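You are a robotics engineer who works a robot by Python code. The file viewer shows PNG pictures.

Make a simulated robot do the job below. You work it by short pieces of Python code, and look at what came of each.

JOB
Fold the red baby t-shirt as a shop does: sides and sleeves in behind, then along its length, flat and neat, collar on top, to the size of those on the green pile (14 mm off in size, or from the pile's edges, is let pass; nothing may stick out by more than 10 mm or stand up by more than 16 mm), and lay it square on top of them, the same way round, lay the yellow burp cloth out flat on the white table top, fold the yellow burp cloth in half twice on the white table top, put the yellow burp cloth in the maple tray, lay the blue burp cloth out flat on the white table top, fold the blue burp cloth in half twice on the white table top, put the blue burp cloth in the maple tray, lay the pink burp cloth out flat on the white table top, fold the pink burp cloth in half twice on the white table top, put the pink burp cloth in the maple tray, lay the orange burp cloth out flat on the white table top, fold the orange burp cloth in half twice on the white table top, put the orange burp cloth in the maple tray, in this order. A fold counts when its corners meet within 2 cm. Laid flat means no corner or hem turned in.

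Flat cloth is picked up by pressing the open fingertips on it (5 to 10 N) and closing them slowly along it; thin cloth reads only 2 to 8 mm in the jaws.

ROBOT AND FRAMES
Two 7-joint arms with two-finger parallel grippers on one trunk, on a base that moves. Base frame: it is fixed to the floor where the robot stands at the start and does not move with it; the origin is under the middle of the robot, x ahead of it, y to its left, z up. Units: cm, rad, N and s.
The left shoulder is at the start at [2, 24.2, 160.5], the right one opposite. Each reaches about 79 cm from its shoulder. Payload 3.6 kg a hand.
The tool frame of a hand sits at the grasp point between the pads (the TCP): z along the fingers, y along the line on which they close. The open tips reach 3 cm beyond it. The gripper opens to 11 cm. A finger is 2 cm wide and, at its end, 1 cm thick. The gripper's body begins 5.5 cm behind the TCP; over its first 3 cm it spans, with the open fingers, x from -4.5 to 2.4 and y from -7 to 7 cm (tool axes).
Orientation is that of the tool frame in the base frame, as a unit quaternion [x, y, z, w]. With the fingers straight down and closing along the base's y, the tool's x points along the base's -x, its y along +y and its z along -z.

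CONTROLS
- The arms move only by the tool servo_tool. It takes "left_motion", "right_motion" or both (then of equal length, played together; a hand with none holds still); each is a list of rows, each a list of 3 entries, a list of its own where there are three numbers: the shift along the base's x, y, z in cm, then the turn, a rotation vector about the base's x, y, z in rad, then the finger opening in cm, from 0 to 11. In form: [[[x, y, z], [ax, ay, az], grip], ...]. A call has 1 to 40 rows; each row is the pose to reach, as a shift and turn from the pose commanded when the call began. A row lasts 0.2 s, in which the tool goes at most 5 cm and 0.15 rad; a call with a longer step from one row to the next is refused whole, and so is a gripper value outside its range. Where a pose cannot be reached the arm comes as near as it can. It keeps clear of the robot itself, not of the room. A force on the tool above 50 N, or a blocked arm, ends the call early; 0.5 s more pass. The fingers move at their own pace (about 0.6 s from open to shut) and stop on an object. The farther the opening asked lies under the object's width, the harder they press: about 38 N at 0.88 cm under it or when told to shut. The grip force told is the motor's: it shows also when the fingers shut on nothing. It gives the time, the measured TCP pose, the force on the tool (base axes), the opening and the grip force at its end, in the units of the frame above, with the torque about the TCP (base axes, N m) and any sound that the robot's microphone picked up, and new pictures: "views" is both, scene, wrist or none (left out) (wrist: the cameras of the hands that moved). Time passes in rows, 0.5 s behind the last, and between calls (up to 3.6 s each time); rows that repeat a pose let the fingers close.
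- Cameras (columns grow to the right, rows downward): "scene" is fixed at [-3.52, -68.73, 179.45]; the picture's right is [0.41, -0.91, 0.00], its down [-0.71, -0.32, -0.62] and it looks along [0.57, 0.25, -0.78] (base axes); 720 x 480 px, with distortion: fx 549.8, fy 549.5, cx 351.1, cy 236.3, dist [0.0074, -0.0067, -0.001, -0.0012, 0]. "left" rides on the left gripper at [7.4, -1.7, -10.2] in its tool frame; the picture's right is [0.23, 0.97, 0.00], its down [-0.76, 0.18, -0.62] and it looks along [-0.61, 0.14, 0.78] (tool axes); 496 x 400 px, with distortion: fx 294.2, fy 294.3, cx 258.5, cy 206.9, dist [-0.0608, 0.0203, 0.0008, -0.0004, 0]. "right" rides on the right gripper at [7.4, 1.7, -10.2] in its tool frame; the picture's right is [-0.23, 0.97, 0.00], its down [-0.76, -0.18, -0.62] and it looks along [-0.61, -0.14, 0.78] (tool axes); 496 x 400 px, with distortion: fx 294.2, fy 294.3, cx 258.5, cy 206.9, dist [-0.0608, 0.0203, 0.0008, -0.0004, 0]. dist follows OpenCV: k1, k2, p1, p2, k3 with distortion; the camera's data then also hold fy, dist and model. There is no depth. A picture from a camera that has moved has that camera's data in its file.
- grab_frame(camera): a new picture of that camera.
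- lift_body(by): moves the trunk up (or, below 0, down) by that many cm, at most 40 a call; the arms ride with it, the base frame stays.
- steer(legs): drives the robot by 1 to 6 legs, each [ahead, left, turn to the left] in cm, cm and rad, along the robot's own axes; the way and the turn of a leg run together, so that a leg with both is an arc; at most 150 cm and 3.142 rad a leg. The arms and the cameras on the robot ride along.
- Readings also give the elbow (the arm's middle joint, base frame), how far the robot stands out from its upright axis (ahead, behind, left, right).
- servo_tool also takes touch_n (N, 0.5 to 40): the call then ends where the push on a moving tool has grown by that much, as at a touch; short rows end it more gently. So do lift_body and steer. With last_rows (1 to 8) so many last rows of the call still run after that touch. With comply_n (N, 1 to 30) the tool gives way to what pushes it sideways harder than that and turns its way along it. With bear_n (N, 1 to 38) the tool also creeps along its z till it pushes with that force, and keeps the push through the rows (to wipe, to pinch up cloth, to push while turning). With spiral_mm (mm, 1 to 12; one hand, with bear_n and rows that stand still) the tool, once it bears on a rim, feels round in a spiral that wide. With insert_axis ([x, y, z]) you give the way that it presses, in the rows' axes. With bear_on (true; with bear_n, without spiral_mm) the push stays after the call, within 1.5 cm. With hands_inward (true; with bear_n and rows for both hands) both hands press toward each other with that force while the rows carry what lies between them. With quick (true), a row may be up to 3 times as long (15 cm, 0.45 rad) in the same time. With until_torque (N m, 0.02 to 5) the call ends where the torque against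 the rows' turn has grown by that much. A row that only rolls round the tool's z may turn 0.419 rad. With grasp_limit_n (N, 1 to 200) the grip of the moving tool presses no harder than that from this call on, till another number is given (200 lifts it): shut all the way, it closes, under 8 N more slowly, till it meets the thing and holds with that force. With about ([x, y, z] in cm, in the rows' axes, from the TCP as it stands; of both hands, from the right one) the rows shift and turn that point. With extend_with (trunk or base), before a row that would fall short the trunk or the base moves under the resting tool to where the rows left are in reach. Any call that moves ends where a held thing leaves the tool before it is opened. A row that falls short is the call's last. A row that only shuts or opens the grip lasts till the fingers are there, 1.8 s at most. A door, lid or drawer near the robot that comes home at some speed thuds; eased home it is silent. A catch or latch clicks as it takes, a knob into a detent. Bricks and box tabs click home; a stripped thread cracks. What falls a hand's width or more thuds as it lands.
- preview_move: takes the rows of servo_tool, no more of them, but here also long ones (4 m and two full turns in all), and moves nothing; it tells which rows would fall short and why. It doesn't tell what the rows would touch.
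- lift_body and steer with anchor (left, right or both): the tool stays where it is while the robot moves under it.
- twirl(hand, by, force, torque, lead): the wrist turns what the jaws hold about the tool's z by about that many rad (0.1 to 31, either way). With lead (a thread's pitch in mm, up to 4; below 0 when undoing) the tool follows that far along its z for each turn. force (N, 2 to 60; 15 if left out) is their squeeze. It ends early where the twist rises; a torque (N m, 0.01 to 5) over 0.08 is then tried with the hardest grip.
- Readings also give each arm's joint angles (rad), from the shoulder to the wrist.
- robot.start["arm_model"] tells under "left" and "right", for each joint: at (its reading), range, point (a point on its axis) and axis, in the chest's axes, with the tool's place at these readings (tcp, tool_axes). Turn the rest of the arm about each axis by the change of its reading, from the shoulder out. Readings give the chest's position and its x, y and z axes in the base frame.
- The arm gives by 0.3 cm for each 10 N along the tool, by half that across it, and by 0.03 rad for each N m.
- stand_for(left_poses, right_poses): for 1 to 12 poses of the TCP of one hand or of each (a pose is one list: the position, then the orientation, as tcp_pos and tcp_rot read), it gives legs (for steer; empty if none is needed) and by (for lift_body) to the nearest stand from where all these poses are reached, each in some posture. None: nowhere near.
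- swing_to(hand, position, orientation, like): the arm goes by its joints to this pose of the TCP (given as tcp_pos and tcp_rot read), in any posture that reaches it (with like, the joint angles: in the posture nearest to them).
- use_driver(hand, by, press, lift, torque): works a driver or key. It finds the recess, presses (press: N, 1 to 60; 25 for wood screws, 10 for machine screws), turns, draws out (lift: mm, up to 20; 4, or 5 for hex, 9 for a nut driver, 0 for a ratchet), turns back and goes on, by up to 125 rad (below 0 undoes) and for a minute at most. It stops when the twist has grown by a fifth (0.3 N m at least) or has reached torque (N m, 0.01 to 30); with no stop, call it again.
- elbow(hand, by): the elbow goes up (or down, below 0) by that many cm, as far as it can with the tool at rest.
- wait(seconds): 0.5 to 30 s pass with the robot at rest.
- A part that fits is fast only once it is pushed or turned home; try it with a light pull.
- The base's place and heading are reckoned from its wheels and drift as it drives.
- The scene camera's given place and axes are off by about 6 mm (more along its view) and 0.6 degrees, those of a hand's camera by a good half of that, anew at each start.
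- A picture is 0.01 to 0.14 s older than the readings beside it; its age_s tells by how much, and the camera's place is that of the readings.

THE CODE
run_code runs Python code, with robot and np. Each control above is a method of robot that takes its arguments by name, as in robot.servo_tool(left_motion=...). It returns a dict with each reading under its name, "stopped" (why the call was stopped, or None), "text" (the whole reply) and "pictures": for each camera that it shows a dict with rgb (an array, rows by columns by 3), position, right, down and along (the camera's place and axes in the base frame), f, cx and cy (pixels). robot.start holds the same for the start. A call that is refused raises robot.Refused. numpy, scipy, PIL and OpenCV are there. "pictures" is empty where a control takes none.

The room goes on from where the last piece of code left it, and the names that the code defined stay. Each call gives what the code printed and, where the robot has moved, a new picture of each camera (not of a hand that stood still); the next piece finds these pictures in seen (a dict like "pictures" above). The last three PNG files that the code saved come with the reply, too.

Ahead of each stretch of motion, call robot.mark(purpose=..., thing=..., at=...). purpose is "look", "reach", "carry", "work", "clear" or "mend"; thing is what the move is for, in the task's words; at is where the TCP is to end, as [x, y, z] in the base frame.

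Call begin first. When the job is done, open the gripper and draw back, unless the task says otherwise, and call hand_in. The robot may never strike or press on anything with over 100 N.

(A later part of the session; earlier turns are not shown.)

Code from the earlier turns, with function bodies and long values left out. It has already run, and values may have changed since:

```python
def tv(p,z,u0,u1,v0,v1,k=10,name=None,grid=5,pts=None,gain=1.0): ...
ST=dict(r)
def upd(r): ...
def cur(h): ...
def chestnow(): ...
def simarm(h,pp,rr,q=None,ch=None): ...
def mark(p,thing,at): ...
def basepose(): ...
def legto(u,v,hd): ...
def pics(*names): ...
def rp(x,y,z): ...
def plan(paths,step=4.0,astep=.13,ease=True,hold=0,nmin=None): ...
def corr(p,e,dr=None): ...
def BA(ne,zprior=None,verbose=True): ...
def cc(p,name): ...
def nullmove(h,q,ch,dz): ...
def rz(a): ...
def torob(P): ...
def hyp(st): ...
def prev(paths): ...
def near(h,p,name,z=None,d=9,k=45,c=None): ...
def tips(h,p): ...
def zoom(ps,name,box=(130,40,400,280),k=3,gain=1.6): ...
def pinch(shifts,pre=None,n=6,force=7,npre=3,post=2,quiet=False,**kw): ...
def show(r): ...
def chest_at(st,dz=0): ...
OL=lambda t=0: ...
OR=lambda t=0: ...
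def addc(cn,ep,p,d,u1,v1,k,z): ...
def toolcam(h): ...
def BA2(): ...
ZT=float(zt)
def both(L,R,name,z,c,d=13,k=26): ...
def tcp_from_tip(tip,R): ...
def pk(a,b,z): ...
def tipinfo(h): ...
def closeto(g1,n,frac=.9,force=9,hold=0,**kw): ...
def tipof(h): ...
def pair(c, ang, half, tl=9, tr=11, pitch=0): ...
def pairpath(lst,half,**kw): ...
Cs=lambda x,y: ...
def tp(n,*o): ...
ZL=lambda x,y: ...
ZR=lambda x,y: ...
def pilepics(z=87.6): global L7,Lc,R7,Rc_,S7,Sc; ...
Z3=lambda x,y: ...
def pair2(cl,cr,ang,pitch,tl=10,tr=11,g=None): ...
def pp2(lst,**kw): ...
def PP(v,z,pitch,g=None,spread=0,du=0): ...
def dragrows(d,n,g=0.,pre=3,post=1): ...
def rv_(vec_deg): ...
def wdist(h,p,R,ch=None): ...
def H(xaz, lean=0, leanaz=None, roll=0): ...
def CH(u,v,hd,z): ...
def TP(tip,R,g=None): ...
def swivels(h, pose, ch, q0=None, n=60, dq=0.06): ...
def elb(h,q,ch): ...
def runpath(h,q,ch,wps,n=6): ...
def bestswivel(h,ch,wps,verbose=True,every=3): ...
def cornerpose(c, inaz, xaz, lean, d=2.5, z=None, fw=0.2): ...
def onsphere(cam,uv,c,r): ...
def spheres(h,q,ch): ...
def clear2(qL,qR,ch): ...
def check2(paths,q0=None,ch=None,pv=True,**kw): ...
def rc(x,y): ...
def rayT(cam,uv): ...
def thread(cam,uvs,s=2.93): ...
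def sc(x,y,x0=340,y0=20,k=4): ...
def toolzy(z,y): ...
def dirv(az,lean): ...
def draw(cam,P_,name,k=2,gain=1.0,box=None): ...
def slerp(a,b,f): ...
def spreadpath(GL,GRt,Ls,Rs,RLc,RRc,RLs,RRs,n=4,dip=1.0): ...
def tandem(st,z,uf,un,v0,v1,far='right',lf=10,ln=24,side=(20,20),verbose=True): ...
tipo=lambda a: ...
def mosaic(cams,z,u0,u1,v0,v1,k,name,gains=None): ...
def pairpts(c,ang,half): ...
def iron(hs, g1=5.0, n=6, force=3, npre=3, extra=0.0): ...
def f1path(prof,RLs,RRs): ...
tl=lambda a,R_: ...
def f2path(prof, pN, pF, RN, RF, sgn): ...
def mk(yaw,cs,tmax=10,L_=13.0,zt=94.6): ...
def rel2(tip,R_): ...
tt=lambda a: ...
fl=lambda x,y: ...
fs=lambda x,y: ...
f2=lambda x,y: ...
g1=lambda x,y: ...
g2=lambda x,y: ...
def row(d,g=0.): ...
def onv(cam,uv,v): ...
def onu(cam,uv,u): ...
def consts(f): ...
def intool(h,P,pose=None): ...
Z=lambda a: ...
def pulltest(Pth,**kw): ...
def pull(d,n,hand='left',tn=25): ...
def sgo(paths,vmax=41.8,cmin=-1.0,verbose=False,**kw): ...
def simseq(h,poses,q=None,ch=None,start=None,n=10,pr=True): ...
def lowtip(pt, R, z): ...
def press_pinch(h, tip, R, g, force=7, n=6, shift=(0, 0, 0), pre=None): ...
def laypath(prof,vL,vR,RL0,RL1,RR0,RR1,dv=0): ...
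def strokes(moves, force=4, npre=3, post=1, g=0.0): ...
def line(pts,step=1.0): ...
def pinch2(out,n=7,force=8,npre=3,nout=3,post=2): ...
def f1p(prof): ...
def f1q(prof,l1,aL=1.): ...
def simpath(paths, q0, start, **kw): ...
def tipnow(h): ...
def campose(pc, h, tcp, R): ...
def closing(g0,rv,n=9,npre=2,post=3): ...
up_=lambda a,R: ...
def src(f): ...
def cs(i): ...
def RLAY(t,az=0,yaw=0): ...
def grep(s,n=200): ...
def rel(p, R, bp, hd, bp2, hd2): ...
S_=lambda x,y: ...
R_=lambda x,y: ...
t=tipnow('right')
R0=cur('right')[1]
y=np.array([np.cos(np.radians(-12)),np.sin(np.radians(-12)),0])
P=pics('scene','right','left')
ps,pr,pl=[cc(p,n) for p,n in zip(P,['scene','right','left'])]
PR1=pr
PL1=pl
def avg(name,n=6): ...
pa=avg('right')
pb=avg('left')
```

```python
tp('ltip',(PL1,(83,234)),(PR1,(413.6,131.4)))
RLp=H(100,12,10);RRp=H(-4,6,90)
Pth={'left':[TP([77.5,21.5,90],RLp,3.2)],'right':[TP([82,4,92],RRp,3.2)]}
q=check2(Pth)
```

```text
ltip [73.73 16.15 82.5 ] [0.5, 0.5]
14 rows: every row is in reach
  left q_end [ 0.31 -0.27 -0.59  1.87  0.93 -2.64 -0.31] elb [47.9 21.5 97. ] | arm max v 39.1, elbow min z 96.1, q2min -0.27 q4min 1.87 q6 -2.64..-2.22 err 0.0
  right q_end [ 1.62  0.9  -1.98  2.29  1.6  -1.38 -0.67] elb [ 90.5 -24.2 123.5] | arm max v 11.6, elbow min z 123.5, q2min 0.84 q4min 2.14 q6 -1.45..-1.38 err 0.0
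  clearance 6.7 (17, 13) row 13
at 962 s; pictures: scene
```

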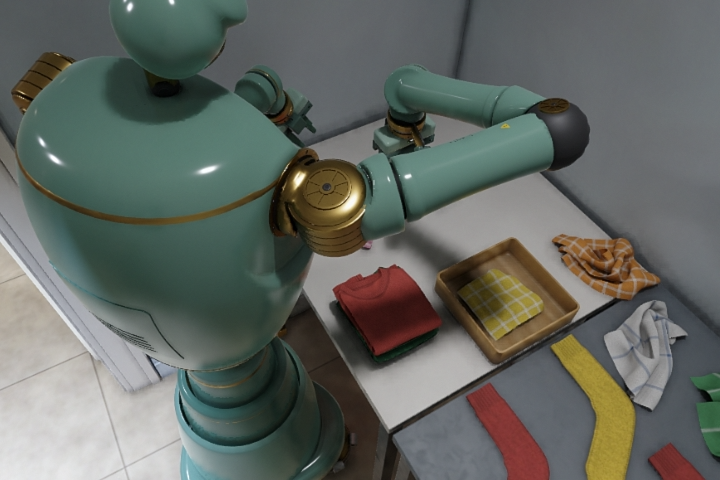

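```python
RLp=H(100,16,-30)
Pth={'left':[TP([77,21,90.5],RLp,3.2)],'right':[TP([82,4,91.5],RRp,3.2)]}
q=check2(Pth,pv=False)
mark('reach','pink burp cloth',[80.5,6.3,83])
r=sgo(Pth)
pa=avg('right',4);pb=avg('left',4);pr=cc(pa,'right');pl=cc(pb,'left')
zoom([pa],'a_right.png',box=(0,0,496,280),k=3,gain=1.5)
zoom([pb],'a_left.png',box=(0,0,496,280),k=3,gain=1.9)
mosaic([pl,pr],ZT+1,68,104,-2,28,26,'m.png',gains=[1.8,1.4])
```

```text
left q_end [ 0.29 -0.24 -0.5   1.94  1.12 -2.62 -0.31] elb [47.1 22.4 96.6] | arm max v 39.1, elbow min z 96.1, q2min -0.24 q4min 1.94 q6 -2.62..-2.22 err 0.0
  right q_end [ 1.61  0.89 -1.98  2.28  1.58 -1.37 -0.68] elb [ 90.5 -24.1 123.3] | arm max v 11.6, elbow min z 123.3, q2min 0.84 q4min 2.14 q6 -1.45..-1.37 err 0.0
  clearance 8.0 (17, 13) row 13
t=963.6 stopped: stopped in row 1 (left hand): the arm was blocked (forearm on something outside); the commanded pose is now the measured one
  > the left forearm leant on something, up to 41 N
  > stops so far: 4, the hardest at 51 N
  > stopped in row 1 (left hand): the arm was blocked (forearm on something outside); the commanded pose is now the measured one
  left [77.91 30.18 95.78] z [ 0.49  0.12 -0.87] F [ 0.22 -0.46  1.  ] op 3.22 0.0 elb [45.51 38.47 98.59] q [ 0.54  0.26 -0.78  2.07  0.99 -2.15 -0.22]
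  right [ 87.57   5.5  101.99] z [ 0.03  0.05 -1.  ] F [0.22 0.04 0.  ] op 3.26 0.1 elb [ 90.75 -22.8  129.67] q [ 1.9   0.84 -2.01  2.13  1.94 -1.45  0.67]
at 964 s; pictures: scene, left, a_right.png, a_left.png, m.png
```

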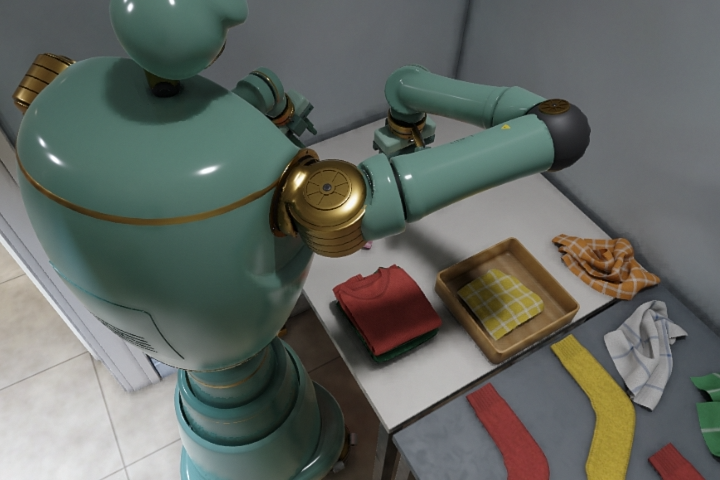

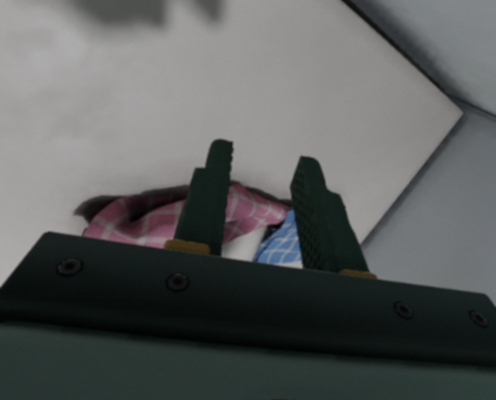

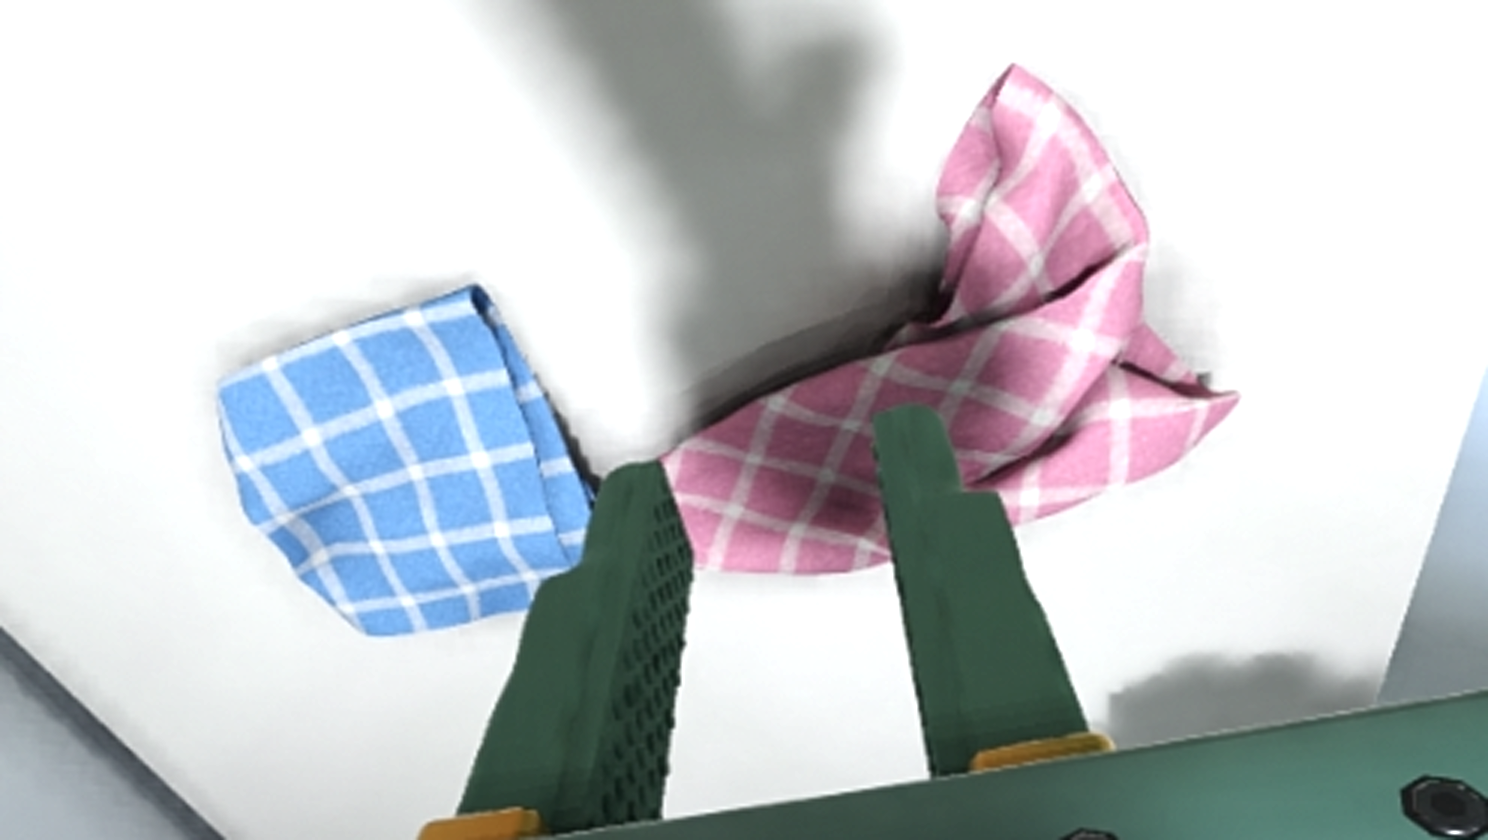

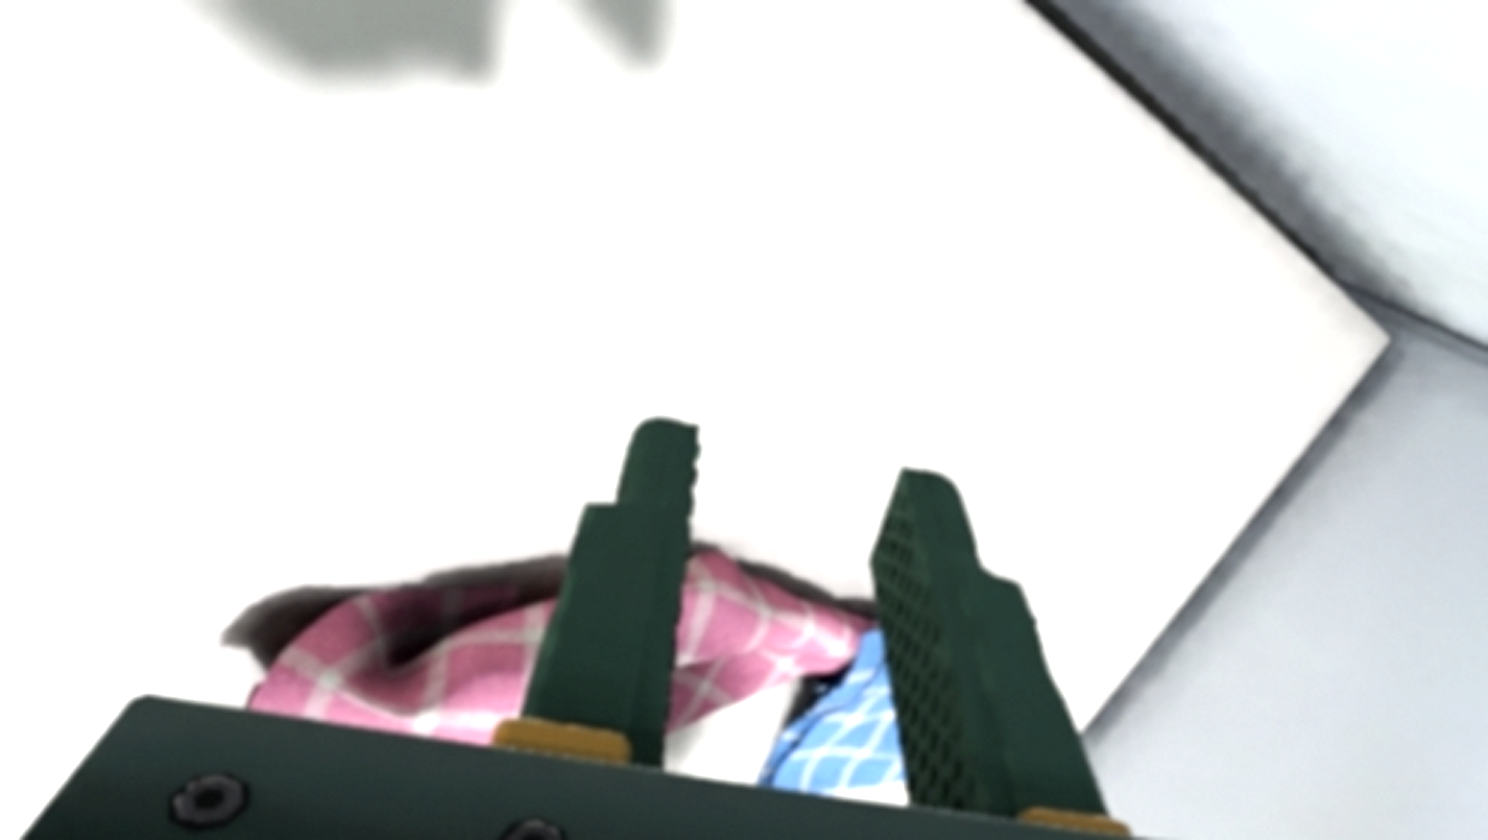

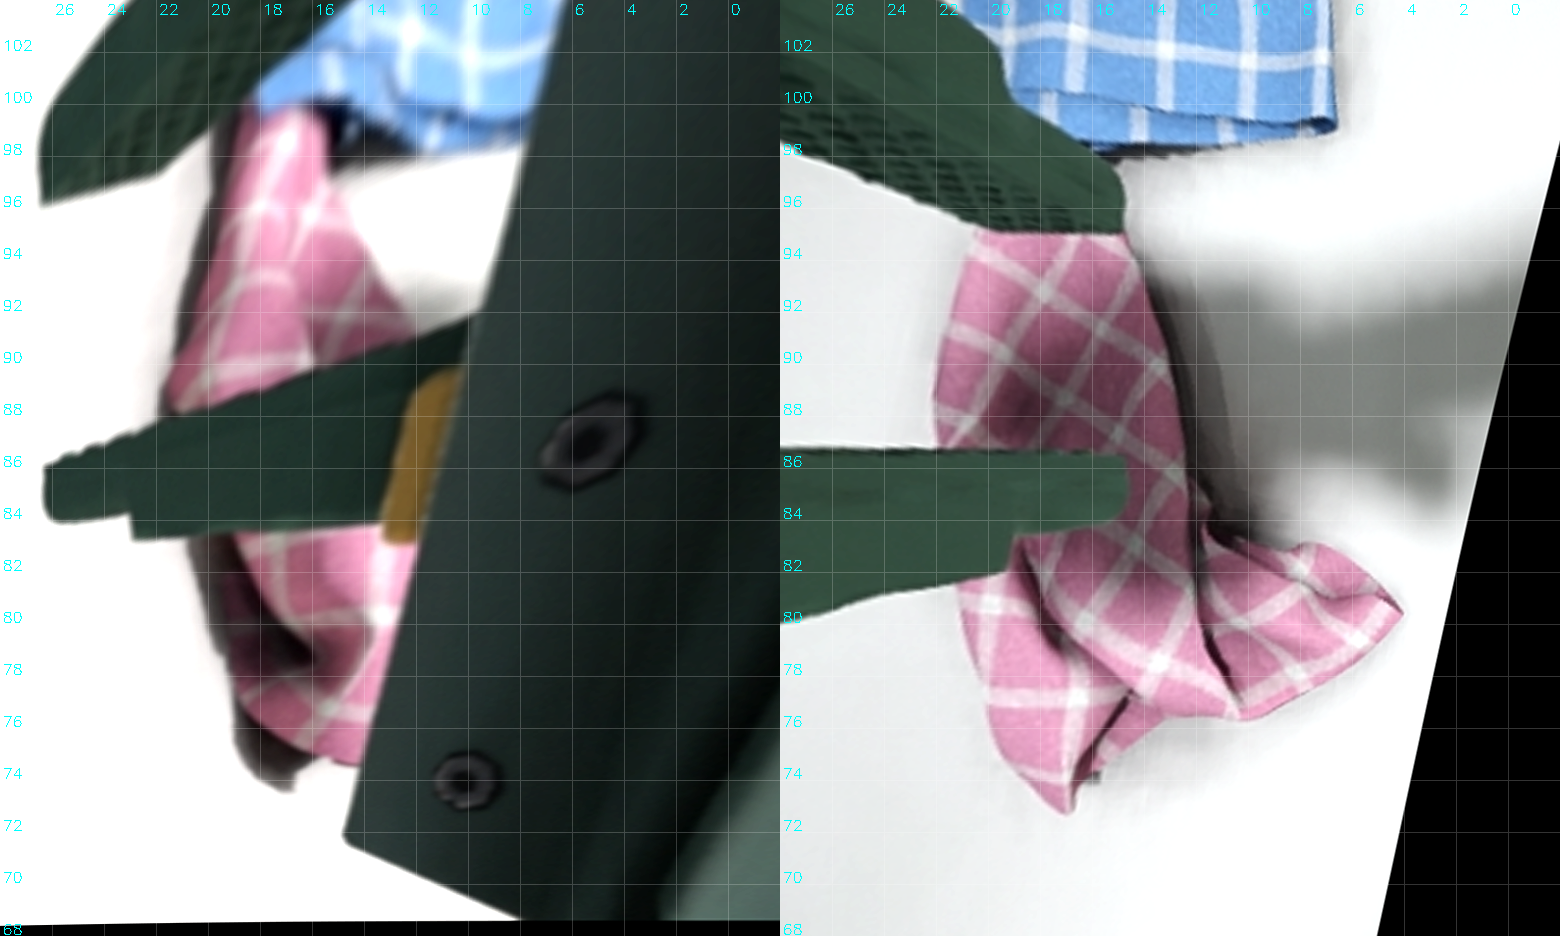

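```python
mark('mend','pink burp cloth',cur('left')[0])
r=upd(robot.elbow(hand='left',by=-2.0));show(r)
ch=chestnow()
for hd_,bv in ((12,0),(5,0),(0,0),(-8,0)):
    c=CH(43.3,bv,hd_,125.8);print('heading',hd_)
    simseq('left',[TP([77,21,90.5],H(100,16,-30)),TP([76,16.5,81],H(100,16,-30)),TP([80,24,90],H(90,15,10)),TP([99,27.5,105],H(80,35,15)),TP([86,27.5,92],H(70,30,30)),TP([75,27.5,81.3],H(56,28,56))],ch=c)
    simseq('right',[TP([80.5,6.3,81],H(-4,6,90)),TP([99,5.5,105],H(-40,30,10)),TP([75,5.5,81.3],H(-45,20,20))],ch=c)
```

```text
t=964.4 stopped: None
  > the left forearm leant on something, up to 6 N
  > stops so far: 4, the hardest at 51 N
  left [77.87 30.18 95.75] z [ 0.48  0.12 -0.87] F [0.22 0.04 0.5 ] op 3.22 0.1 elb [44.76 34.23 96.83] q [ 0.43  0.14 -0.65  2.07  0.91 -2.19 -0.36]
  right [ 87.57   5.52 102.02] z [ 0.03  0.05 -1.  ] F [ 0.14 -0.02  0.  ] op 3.26 0.0 elb [ 90.75 -22.8  129.67] q [ 1.9   0.84 -2.01  2.13  1.94 -1.45  0.67]
heading 12
   l [76.3 21.4 93.4] q [ 0.2   0.14 -0.33  2.22  1.43 -2.68  0.03] elb [49. 29. 95.] maxv 35.9 marg 0.18 q4min 2.09 err 0.0
   l [75.3 16.9 83.9] q [ 0.08  0.17 -0.51  2.03  0.88 -2.04 -0.34] elb [44. 29. 95.] maxv 35.1 marg 0.26 q4min 2.03 err 0.0
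   l [79.2 23.9 92.9] q [ 0.27  0.11 -0.36  2.12  1.21 -2.67 -0.25] elb [51. 29. 96.] maxv 35.3 marg 0.19 q4min 2.04 err 0.0
   l [ 97.3  27.1 107.5] q [ 0.88  0.16 -0.48  1.71  1.02 -2.26 -0.65] elb [ 66.  33. 106.] maxv 39.3 marg 0.18 q4min 1.71 err 0.0
   l [84.7 26.8 94.6] q [ 0.47  0.34 -0.63  2.03  0.93 -2.31 -0.63] elb [54. 36. 99.] maxv 42.1 marg 0.48 q4min 1.75 err 0.0
   l [74.2 26.3 83.9] q [ 0.27  0.46 -0.86  2.03  0.79 -2.31 -0.68] elb [47. 38. 98.] maxv 43.8 marg 0.45 q4min 2.03 err 0.0
   r [80.5  6.  84. ] q [ 1.35  0.27 -1.96  1.68  1.52 -1.24 -0.96] elb [ 83. -22. 115.] maxv 12.8 marg 0.39 q4min 1.68 err 0.0
   r [ 97.5   5.2 107.6] q [ 1.83  0.36 -1.83  1.71  1.61 -1.51 -0.33] elb [ 84. -24. 130.] maxv 12.8 marg 0.62 q4min 1.71 err 0.0
   r [74.   5.1 84.1] q [ 1.34  0.16 -2.13  1.98  1.11 -1.56  0.45] elb [ 82. -19. 114.] maxv 12.3 marg 0.43 q4min 1.78 err 0.0
heading 5
   l [76.3 21.4 93.4] q [ 0.11  0.21 -0.22  2.33  1.47 -2.68  0.08] elb [49. 31. 95.] maxv 36.7 marg 0.19 q4min 2.10 err 0.0
   l [75.3 16.9 83.9] q [-0.03  0.21 -0.4   2.12  0.87 -2.03 -0.32] elb [45. 30. 95.] maxv 35.7 marg 0.20 q4min 2.12 err 0.0
   l [79.2 23.9 92.9] q [ 0.17  0.13 -0.23  2.23  1.26 -2.74 -0.2 ] elb [51. 29. 95.] maxv 35.8 marg 0.13 q4min 2.14 err 0.0
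   l [ 97.3  27.1 107.5] q [ 0.78  0.25 -0.35  1.85  1.09 -2.4  -0.57] elb [ 67.  33. 104.] maxv 39.3 marg 0.08 q4min 1.85 err 0.0
   l [84.7 26.8 94.6] q [ 0.35  0.42 -0.5   2.15  0.96 -2.37 -0.57] elb [55. 37. 98.] maxv 42.8 marg 0.37 q4min 1.89 err 0.0
   l [74.2 26.3 83.9] q [ 0.14  0.53 -0.75  2.12  0.79 -2.33 -0.62] elb [48. 39. 98.] maxv 44.8 marg 0.35 q4min 2.12 err 0.0
   r [80.5  6.  84. ] q [ 1.33  0.13 -1.93  1.56  1.57 -1.27 -1.07] elb [ 80. -22. 115.] maxv 12.8 marg 0.39 q4min 1.56 err 0.0
   r [ 97.5   5.2 107.6] q [ 1.79  0.19 -1.79  1.57  1.61 -1.49 -0.44] elb [ 81. -24. 129.] maxv 12.8 marg 0.56 q4min 1.57 err 0.0
   r [74.   5.1 84.1] q [ 1.33  0.07 -2.11  1.9   1.13 -1.51  0.32] elb [ 79. -21. 114.] maxv 12.3 marg 0.45 q4min 1.64 err 0.0
heading 0
   l [76.3 21.4 93.4] q [ 0.02  0.26 -0.14  2.39  1.47 -2.65  0.1 ] elb [49. 32. 95.] maxv 37.7 marg 0.12 q4min 2.11 err 0.0
   l [75.3 16.9 83.9] q [-0.11  0.22 -0.31  2.18  0.85 -2.01 -0.32] elb [45. 30. 95.] maxv 36.6 marg 0.13 q4min 2.18 err 0.0
   l [79.2 23.9 92.9] q [ 0.09  0.16 -0.13  2.3   1.29 -2.76 -0.17] elb [51. 29. 95.] maxv 36.3 marg 0.10 q4min 2.20 err 0.0
   l [ 97.3  27.1 107.5] q [ 0.71  0.31 -0.25  1.94  1.15 -2.49 -0.51] elb [ 68.  33. 103.] maxv 39.1 marg 0.00 q4min 1.94 err 0.0
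   l [84.7 26.8 94.6] q [ 0.25  0.47 -0.39  2.22  0.98 -2.4  -0.54] elb [56. 37. 98.] maxv 43.3 marg 0.29 q4min 1.98 err 0.0
   l [74.2 26.3 83.9] q [ 0.03  0.57 -0.66  2.18  0.78 -2.33 -0.58] elb [49. 40. 98.] maxv 45.6 marg 0.28 q4min 2.18 err 0.0
   r [80.5  6.  84. ] q [ 1.31  0.04 -1.91  1.47  1.6  -1.3  -1.16] elb [ 77. -23. 114.] maxv 12.8 marg 0.39 q4min 1.47 err 0.0
   r [ 97.5   5.2 107.6] q [ 1.76  0.08 -1.75  1.46  1.61 -1.47 -0.53] elb [ 79. -24. 128.] maxv 12.8 marg 0.46 q4min 1.46 err 0.0
   r [74.   5.1 84.1] q [ 1.33  0.   -2.1   1.84  1.13 -1.48  0.23] elb [ 77. -22. 114.] maxv 12.3 marg 0.40 q4min 1.54 err 0.0
heading -8
   l [76.3 21.4 93.4] q [-0.13  0.32  0.02  2.5   1.45 -2.55  0.08] elb [49. 33. 96.] maxv 39.5 marg 0.02 q4min 2.13 err 0.0
   l [75.3 16.9 83.9] q [-0.26  0.22 -0.17  2.27  0.83 -1.96 -0.33] elb [45. 31. 96.] maxv 38.3 marg 0.03 q4min 2.27 err 0.0
   l [79.2 23.9 92.9] q [-0.04  0.21  0.02  2.41  1.33 -2.75 -0.13] elb [51. 30. 95.] maxv 37.0 marg 0.10 q4min 2.29 err 0.0
   l [ 97.3  27.1 107.5] q [ 0.58  0.42 -0.08  2.08  1.29 -2.62 -0.39] elb [ 69.  33. 102.] maxv 39.8 marg 0.00 q4min 2.08 err 0.4
   l [84.7 26.8 94.6] q [ 0.07  0.55 -0.22  2.34  1.01 -2.41 -0.47] elb [56. 39. 99.] maxv 44.5 marg 0.18 q4min 2.12 err 0.0
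   l [74.2 26.3 83.9] q [-0.15  0.63 -0.51  2.26  0.76 -2.3  -0.52] elb [ 50.  41. 100.] maxv 46.8 marg 0.17 q4min 2.26 err 0.0
   r [80.5  6.  84. ] q [ 1.27 -0.12 -1.88  1.31  1.64 -1.33 -1.29] elb [ 73. -22. 113.] maxv 12.8 marg 0.28 q4min 1.31 err 0.0
   r [ 97.5   5.2 107.6] q [ 1.72 -0.11 -1.7   1.27  1.6  -1.45 -0.68] elb [ 76. -23. 127.] maxv 12.8 marg 0.29 q4min 1.27 err 0.0
   r [74.   5.1 84.1] q [ 1.31 -0.1  -2.09  1.75  1.15 -1.43  0.08] elb [ 74. -23. 114.] maxv 12.3 marg 0.30 q4min 1.37 err 0.0
at 964 s; pictures: scene
```

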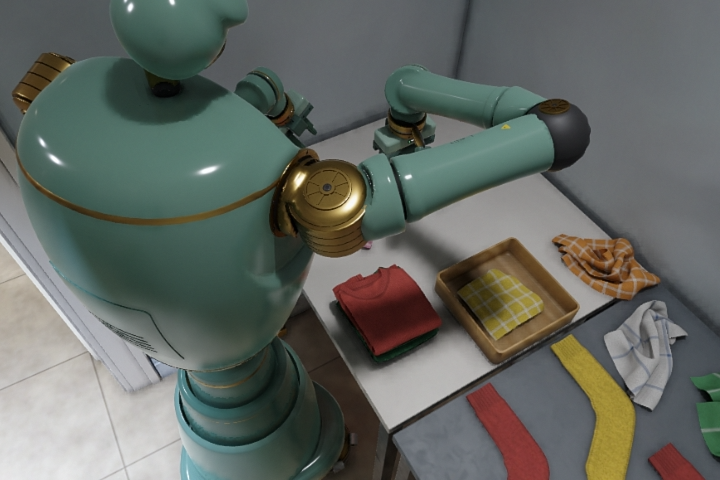

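```python
_sgo=sgo
def sgo(paths,q2min=-.09,**kw):
    if 'left' in paths:
        pk={k:kw[k] for k in('step','astep','ease','hold','nmin') if k in kw}
        rows,ab=plan(paths,**pk);q=np.array(ST['left_joint angles'],float)
        Q,El,err=simarm('left',*ab['left'],q=q,ch=chestnow())
        if Q[:,1].min()<min(q2min,q[1]-.01): raise RuntimeError('not moved: left q2 %.2f'%Q[:,1].min())
    return _sgo(paths,**kw)
for bu,bv,hd_ in ((40,-4,12),(38,-6,14)):
    c=CH(bu,bv,hd_,125.8);print('stand',bu,bv,hd_)
    simseq('left',[TP([77,21,90.5],H(100,20,-20)),TP([76,16.5,81],H(100,16,-30)),TP([80,24,90],H(90,20,10)),TP([99,27.5,105],H(80,38,15)),TP([86,27.5,92],H(70,30,30)),TP([75,27.5,81.3],H(56,28,56)),TP([100,30,81],H(40,30,20))],ch=c)
    simseq('right',[TP([80.5,6.3,81],H(-4,6,90)),TP([99,5.5,105],H(-40,30,10)),TP([75,5.5,81.3],H(-45,20,20)),TP([100,3,81],H(-45,25,20))],ch=c)
```

```text
stand 40 -4 12
   l [76.  21.4 93.3] q [ 0.26  0.28 -0.31  2.16  1.29 -2.36 -0.21] elb [46. 30. 96.] maxv 35.9 marg 0.36 q4min 2.09 err 0.0
   l [75.3 16.9 83.9] q [ 0.17  0.22 -0.44  1.93  0.98 -2.   -0.41] elb [44. 27. 95.] maxv 35.5 marg 0.37 q4min 1.93 err 0.0
   l [79.  23.8 92.8] q [ 0.35  0.29 -0.39  2.05  1.12 -2.33 -0.42] elb [48. 31. 97.] maxv 36.6 marg 0.46 q4min 1.95 err 0.0
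   l [ 97.2  27.  107.4] q [ 0.93  0.24 -0.49  1.58  0.94 -2.01 -0.82] elb [ 63.  32. 107.] maxv 37.8 marg 0.49 q4min 1.58 err 0.0
   l [84.7 26.8 94.6] q [ 0.55  0.39 -0.58  1.91  0.93 -2.16 -0.78] elb [ 52.  34. 100.] maxv 40.1 marg 0.61 q4min 1.62 err 0.0
   l [74.2 26.3 83.9] q [ 0.33  0.5  -0.79  1.95  0.79 -2.17 -0.83] elb [46. 35. 99.] maxv 41.4 marg 0.56 q4min 1.92 err 0.0
   l [98.6 29.5 83.6] q [ 0.92  0.27 -0.93  0.92  0.76 -1.18 -1.73] elb [ 62.  32. 106.] maxv 41.9 marg 0.63 q4min 0.92 err 0.0
   r [80.5  6.  84. ] q [ 1.33  0.15 -1.89  1.44  1.62 -1.26 -1.1 ] elb [ 79. -22. 115.] maxv 12.8 marg 0.41 q4min 1.44 err 0.0
   r [ 97.5   5.2 107.6] q [ 1.78  0.22 -1.8   1.45  1.62 -1.48 -0.47] elb [ 81. -24. 129.] maxv 12.8 marg 0.58 q4min 1.45 err 0.0
   r [74.   5.1 84.1] q [ 1.35  0.09 -2.08  1.8   1.18 -1.46  0.3 ] elb [ 79. -21. 115.] maxv 12.3 marg 0.48 q4min 1.53 err 0.0
   r [98.8  2.6 83.7] q [ 1.37  0.14 -1.98  1.04  1.32 -0.92 -0.65] elb [ 79. -22. 116.] maxv 11.6 marg 0.49 q4min 1.04 err 0.0
stand 38 -6 14
   l [76.  21.4 93.3] q [ 0.35  0.28 -0.32  2.04  1.29 -2.3  -0.29] elb [45. 29. 97.] maxv 34.7 marg 0.43 q4min 2.04 err 0.0
   l [75.3 16.9 83.9] q [ 0.26  0.22 -0.44  1.83  1.01 -1.98 -0.48] elb [43. 26. 96.] maxv 34.3 marg 0.49 q4min 1.83 err 0.0
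   l [79.  23.8 92.8] q [ 0.43  0.29 -0.4   1.93  1.11 -2.25 -0.51] elb [47. 29. 98.] maxv 35.5 marg 0.58 q4min 1.85 err 0.0
   l [ 97.2  27.  107.4] q [ 1.01  0.21 -0.51  1.41  0.9  -1.88 -0.94] elb [ 61.  30. 109.] maxv 36.1 marg 0.61 q4min 1.41 err 0.0
   l [84.7 26.8 94.6] q [ 0.62  0.37 -0.6   1.78  0.9  -2.06 -0.89] elb [ 51.  32. 101.] maxv 38.4 marg 0.63 q4min 1.46 err 0.0
   l [74.2 26.3 83.9] q [ 0.4   0.48 -0.78  1.85  0.78 -2.09 -0.94] elb [44. 34. 99.] maxv 39.5 marg 0.66 q4min 1.80 err 0.0
   l [98.6 29.5 83.6] q [ 1.04  0.13 -0.93  0.58  0.79 -1.01 -1.94] elb [ 62.  27. 109.] maxv 39.8 marg 0.53 q4min 0.58 err 0.0
   r [80.5  6.  84. ] q [ 1.32  0.13 -1.86  1.33  1.66 -1.27 -1.17] elb [ 77. -22. 114.] maxv 12.8 marg 0.42 q4min 1.33 err 0.0
   r [ 97.5   5.2 107.6] q [ 1.77  0.19 -1.79  1.33  1.63 -1.47 -0.53] elb [ 79. -24. 128.] maxv 12.8 marg 0.55 q4min 1.33 err 0.0
   r [74.   5.1 84.1] q [ 1.36  0.08 -2.06  1.72  1.2  -1.42  0.24] elb [ 77. -21. 115.] maxv 12.3 marg 0.48 q4min 1.42 err 0.0
   r [98.8  2.6 83.7] q [ 1.34  0.09 -1.94  0.88  1.39 -0.91 -0.76] elb [ 77. -21. 115.] maxv 11.6 marg 0.49 q4min 0.88 err 0.0
at 964 s; pictures: none, as the robot has not moved
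```

```python
mark('reach','pink burp cloth',[81,11.2,95.8])
r=upd(robot.steer(legs=[legto(39.5,-4.4,13)]));show(r);print(basepose())
P=pics('scene','right','left');ps,pr,pl=[cc(p,n) for p,n in zip(P,['scene','right','left'])];PS2,PR2,PL2=ps,pr,pl
mosaic([ps,pl,pr],ZT+1,68,116,-2,28,18,'m.png',gains=[1.3,1.8,1.4])
zoom([P[2]],'a_left.png',box=(0,0,496,280),k=3,gain=1.7)
```

```text
t=965.9 stopped: None
  > stops so far: 4, the hardest at 51 N
  left [81.11 11.37 95.62] z [ 0.5  -0.04 -0.87] F [0.63 0.84 0.2 ] op 3.22 0.2 elb [51.02 25.5  96.86] q [ 0.43  0.14 -0.65  2.07  0.91 -2.19 -0.36]
  right [ 82.83 -14.92 101.95] z [ 0.04  0.04 -1.  ] F [-0.53  0.72  0.1 ] op 3.26 0.1 elb [ 76.53 -42.97 129.66] q [ 1.9   0.83 -2.01  2.13  1.94 -1.45  0.67]
(array([38.92, -4.26]), np.float64(12.614955722557758))
at 966 s; pictures: scene, right, left, m.png, a_left.png
```

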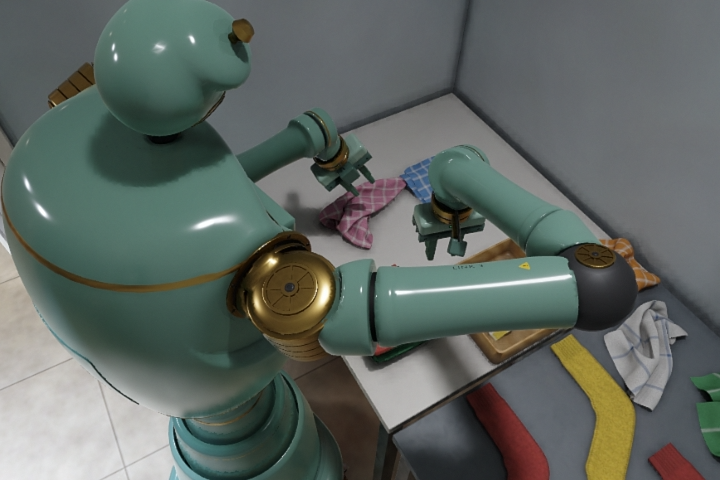

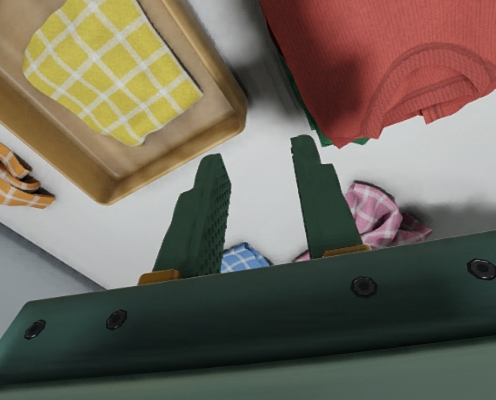

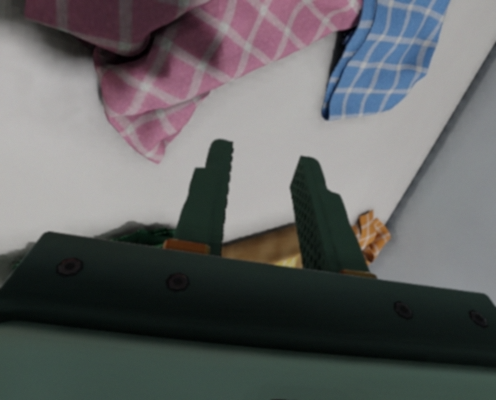

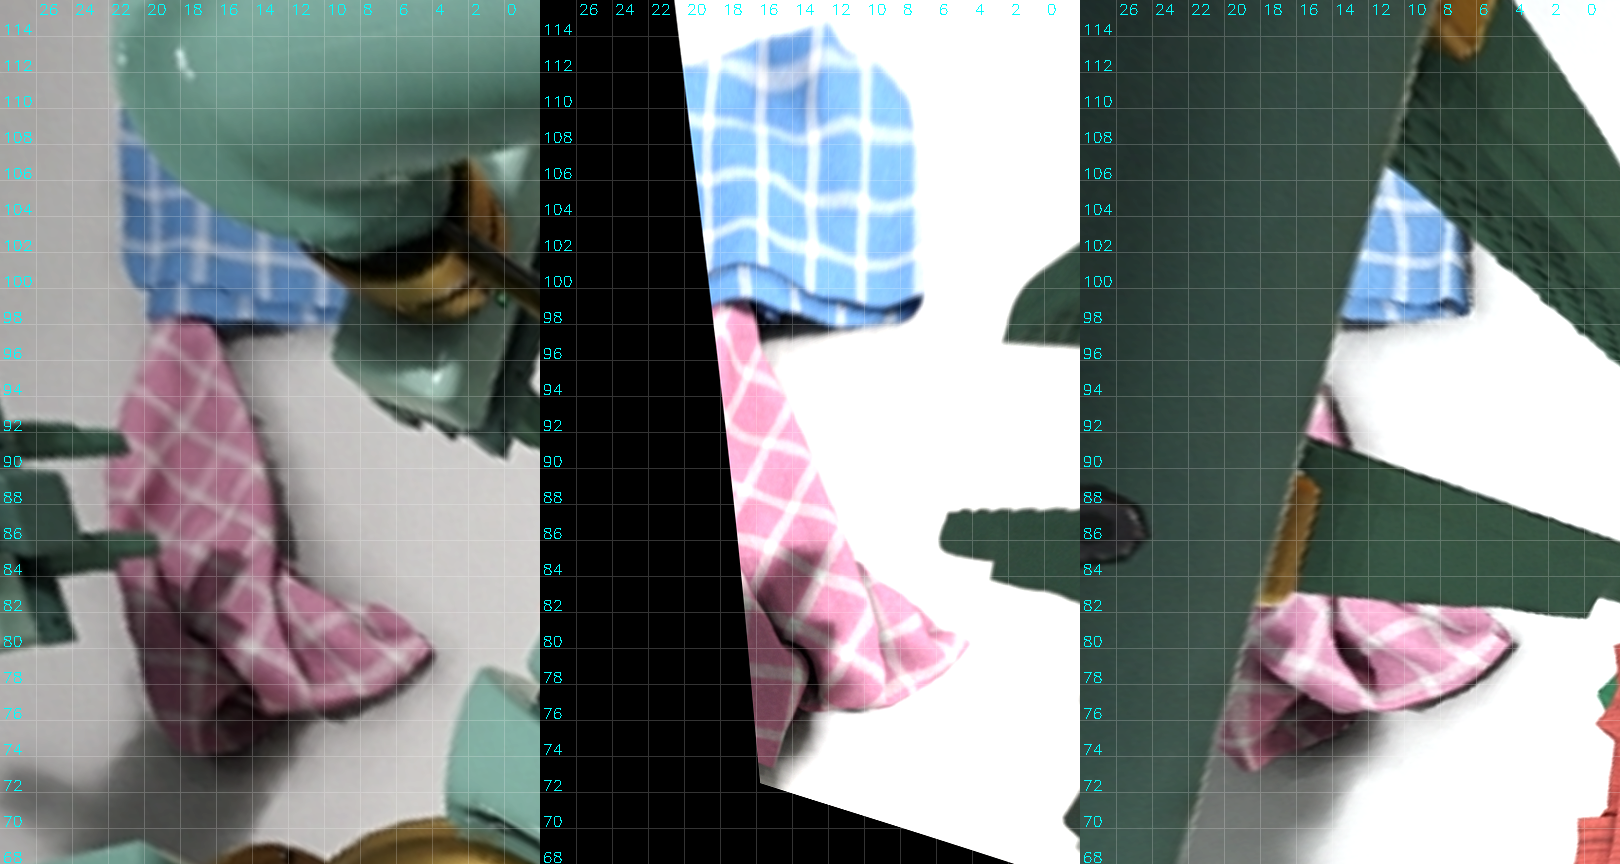

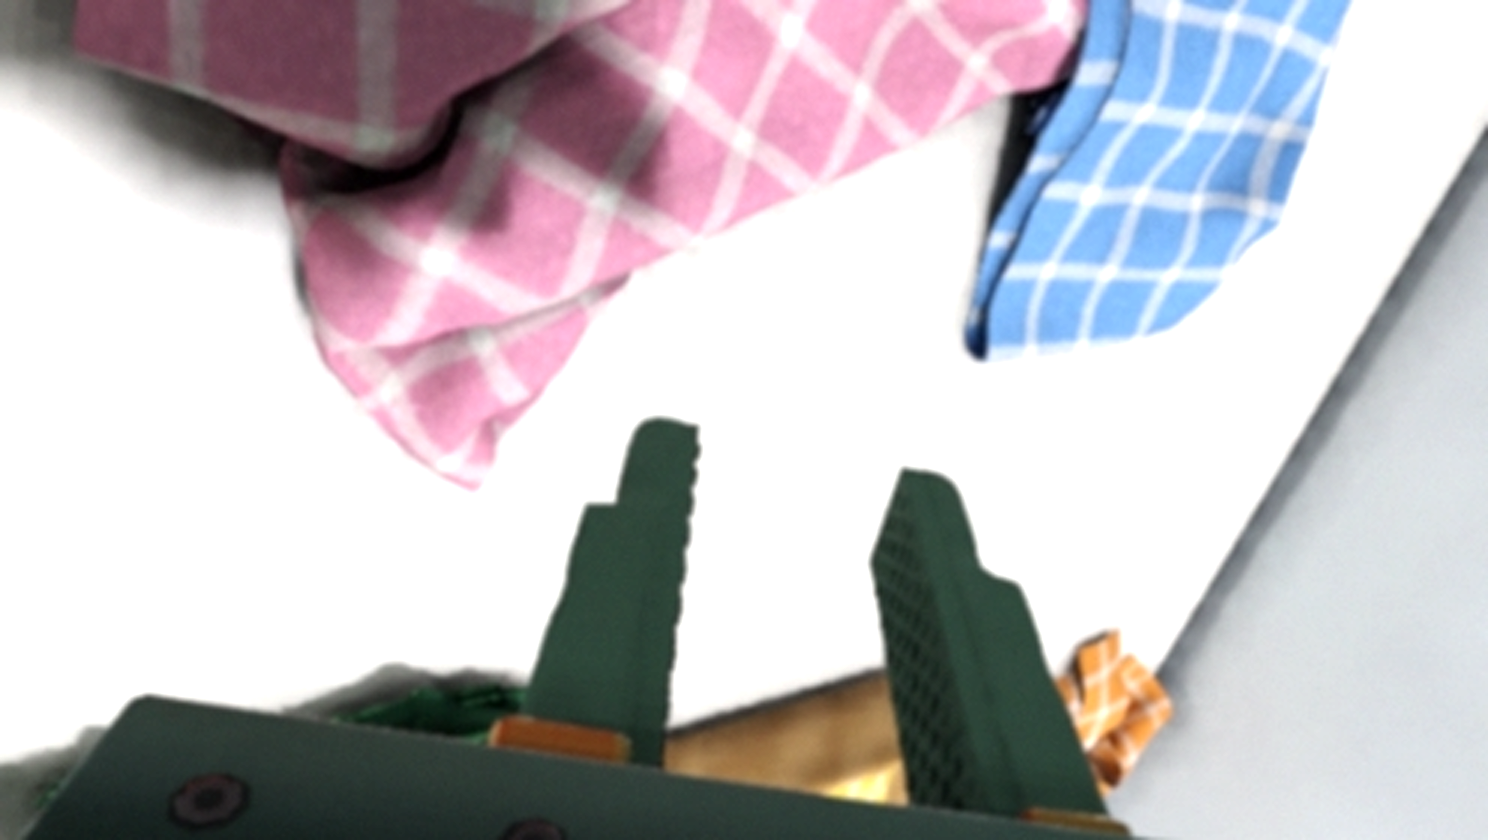

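```python
RLp=H(100,14,-15)
Pth={'left':[TP([78.5,17,92.5],slerp(cur('left')[1],RLp,.6),3.2),TP([75.5,20.5,90],RLp,3.2)],'right':[TP([83,-5,97],slerp(cur('right')[1],RRp,.55),3.2),TP([81.5,3.5,90.5],RRp,3.2)]}
q=check2(Pth,pv=False)
mark('reach','pink burp cloth',[80.5,6.3,83])
r=sgo(Pth)
pa=avg('right',4);pb=avg('left',4);pr=cc(pa,'right');pl=cc(pb,'left')
zoom([pa],'a_right.png',box=(0,0,496,280),k=3,gain=1.5)
zoom([pb],'a_left.png',box=(0,0,496,280),k=3,gain=1.9)
mosaic([pl,pr],ZT+1,68,94,-2,26,28,'m.png',gains=[1.8,1.4])
```

```text
left q_end [ 0.27  0.16 -0.29  2.14  1.4  -2.68 -0.05] elb [46.5 26.2 95.5] | arm max v 32.2, elbow min z 95.5, q2min 0.13 q4min 2.07 q6 -2.68..-2.20 err 0.0
  right q_end [ 1.5   0.31 -1.78  1.7   1.78 -1.45 -1.  ] elb [ 80.9 -26.8 119.8] | arm max v 10.0, elbow min z 119.8, q2min 0.31 q4min 1.70 q6 -1.47..-1.45 err 0.0
  clearance 7.4 (19, 13) row 16
t=970.2 stopped: None
  > stops so far: 4, the hardest at 51 N
  left [74.76 20.57 93.05] z [ 0.23 -0.06 -0.97] F [-0.14  0.52  1.3 ] op 3.22 0.0 elb [47.16 31.67 97.56] q [ 0.35  0.35 -0.44  2.14  1.45 -2.5   0.02]
  right [81.46  3.07 93.6 ] z [-0.    0.11 -0.99] F [-0.3 -0.1  0.3] op 3.26 0.1 elb [ 81.15 -26.82 119.44] q [ 1.49  0.31 -1.78  1.7   1.79 -1.46 -0.99]
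at 970 s; pictures: scene, right, left, a_right.png, a_left.png, m.png
```

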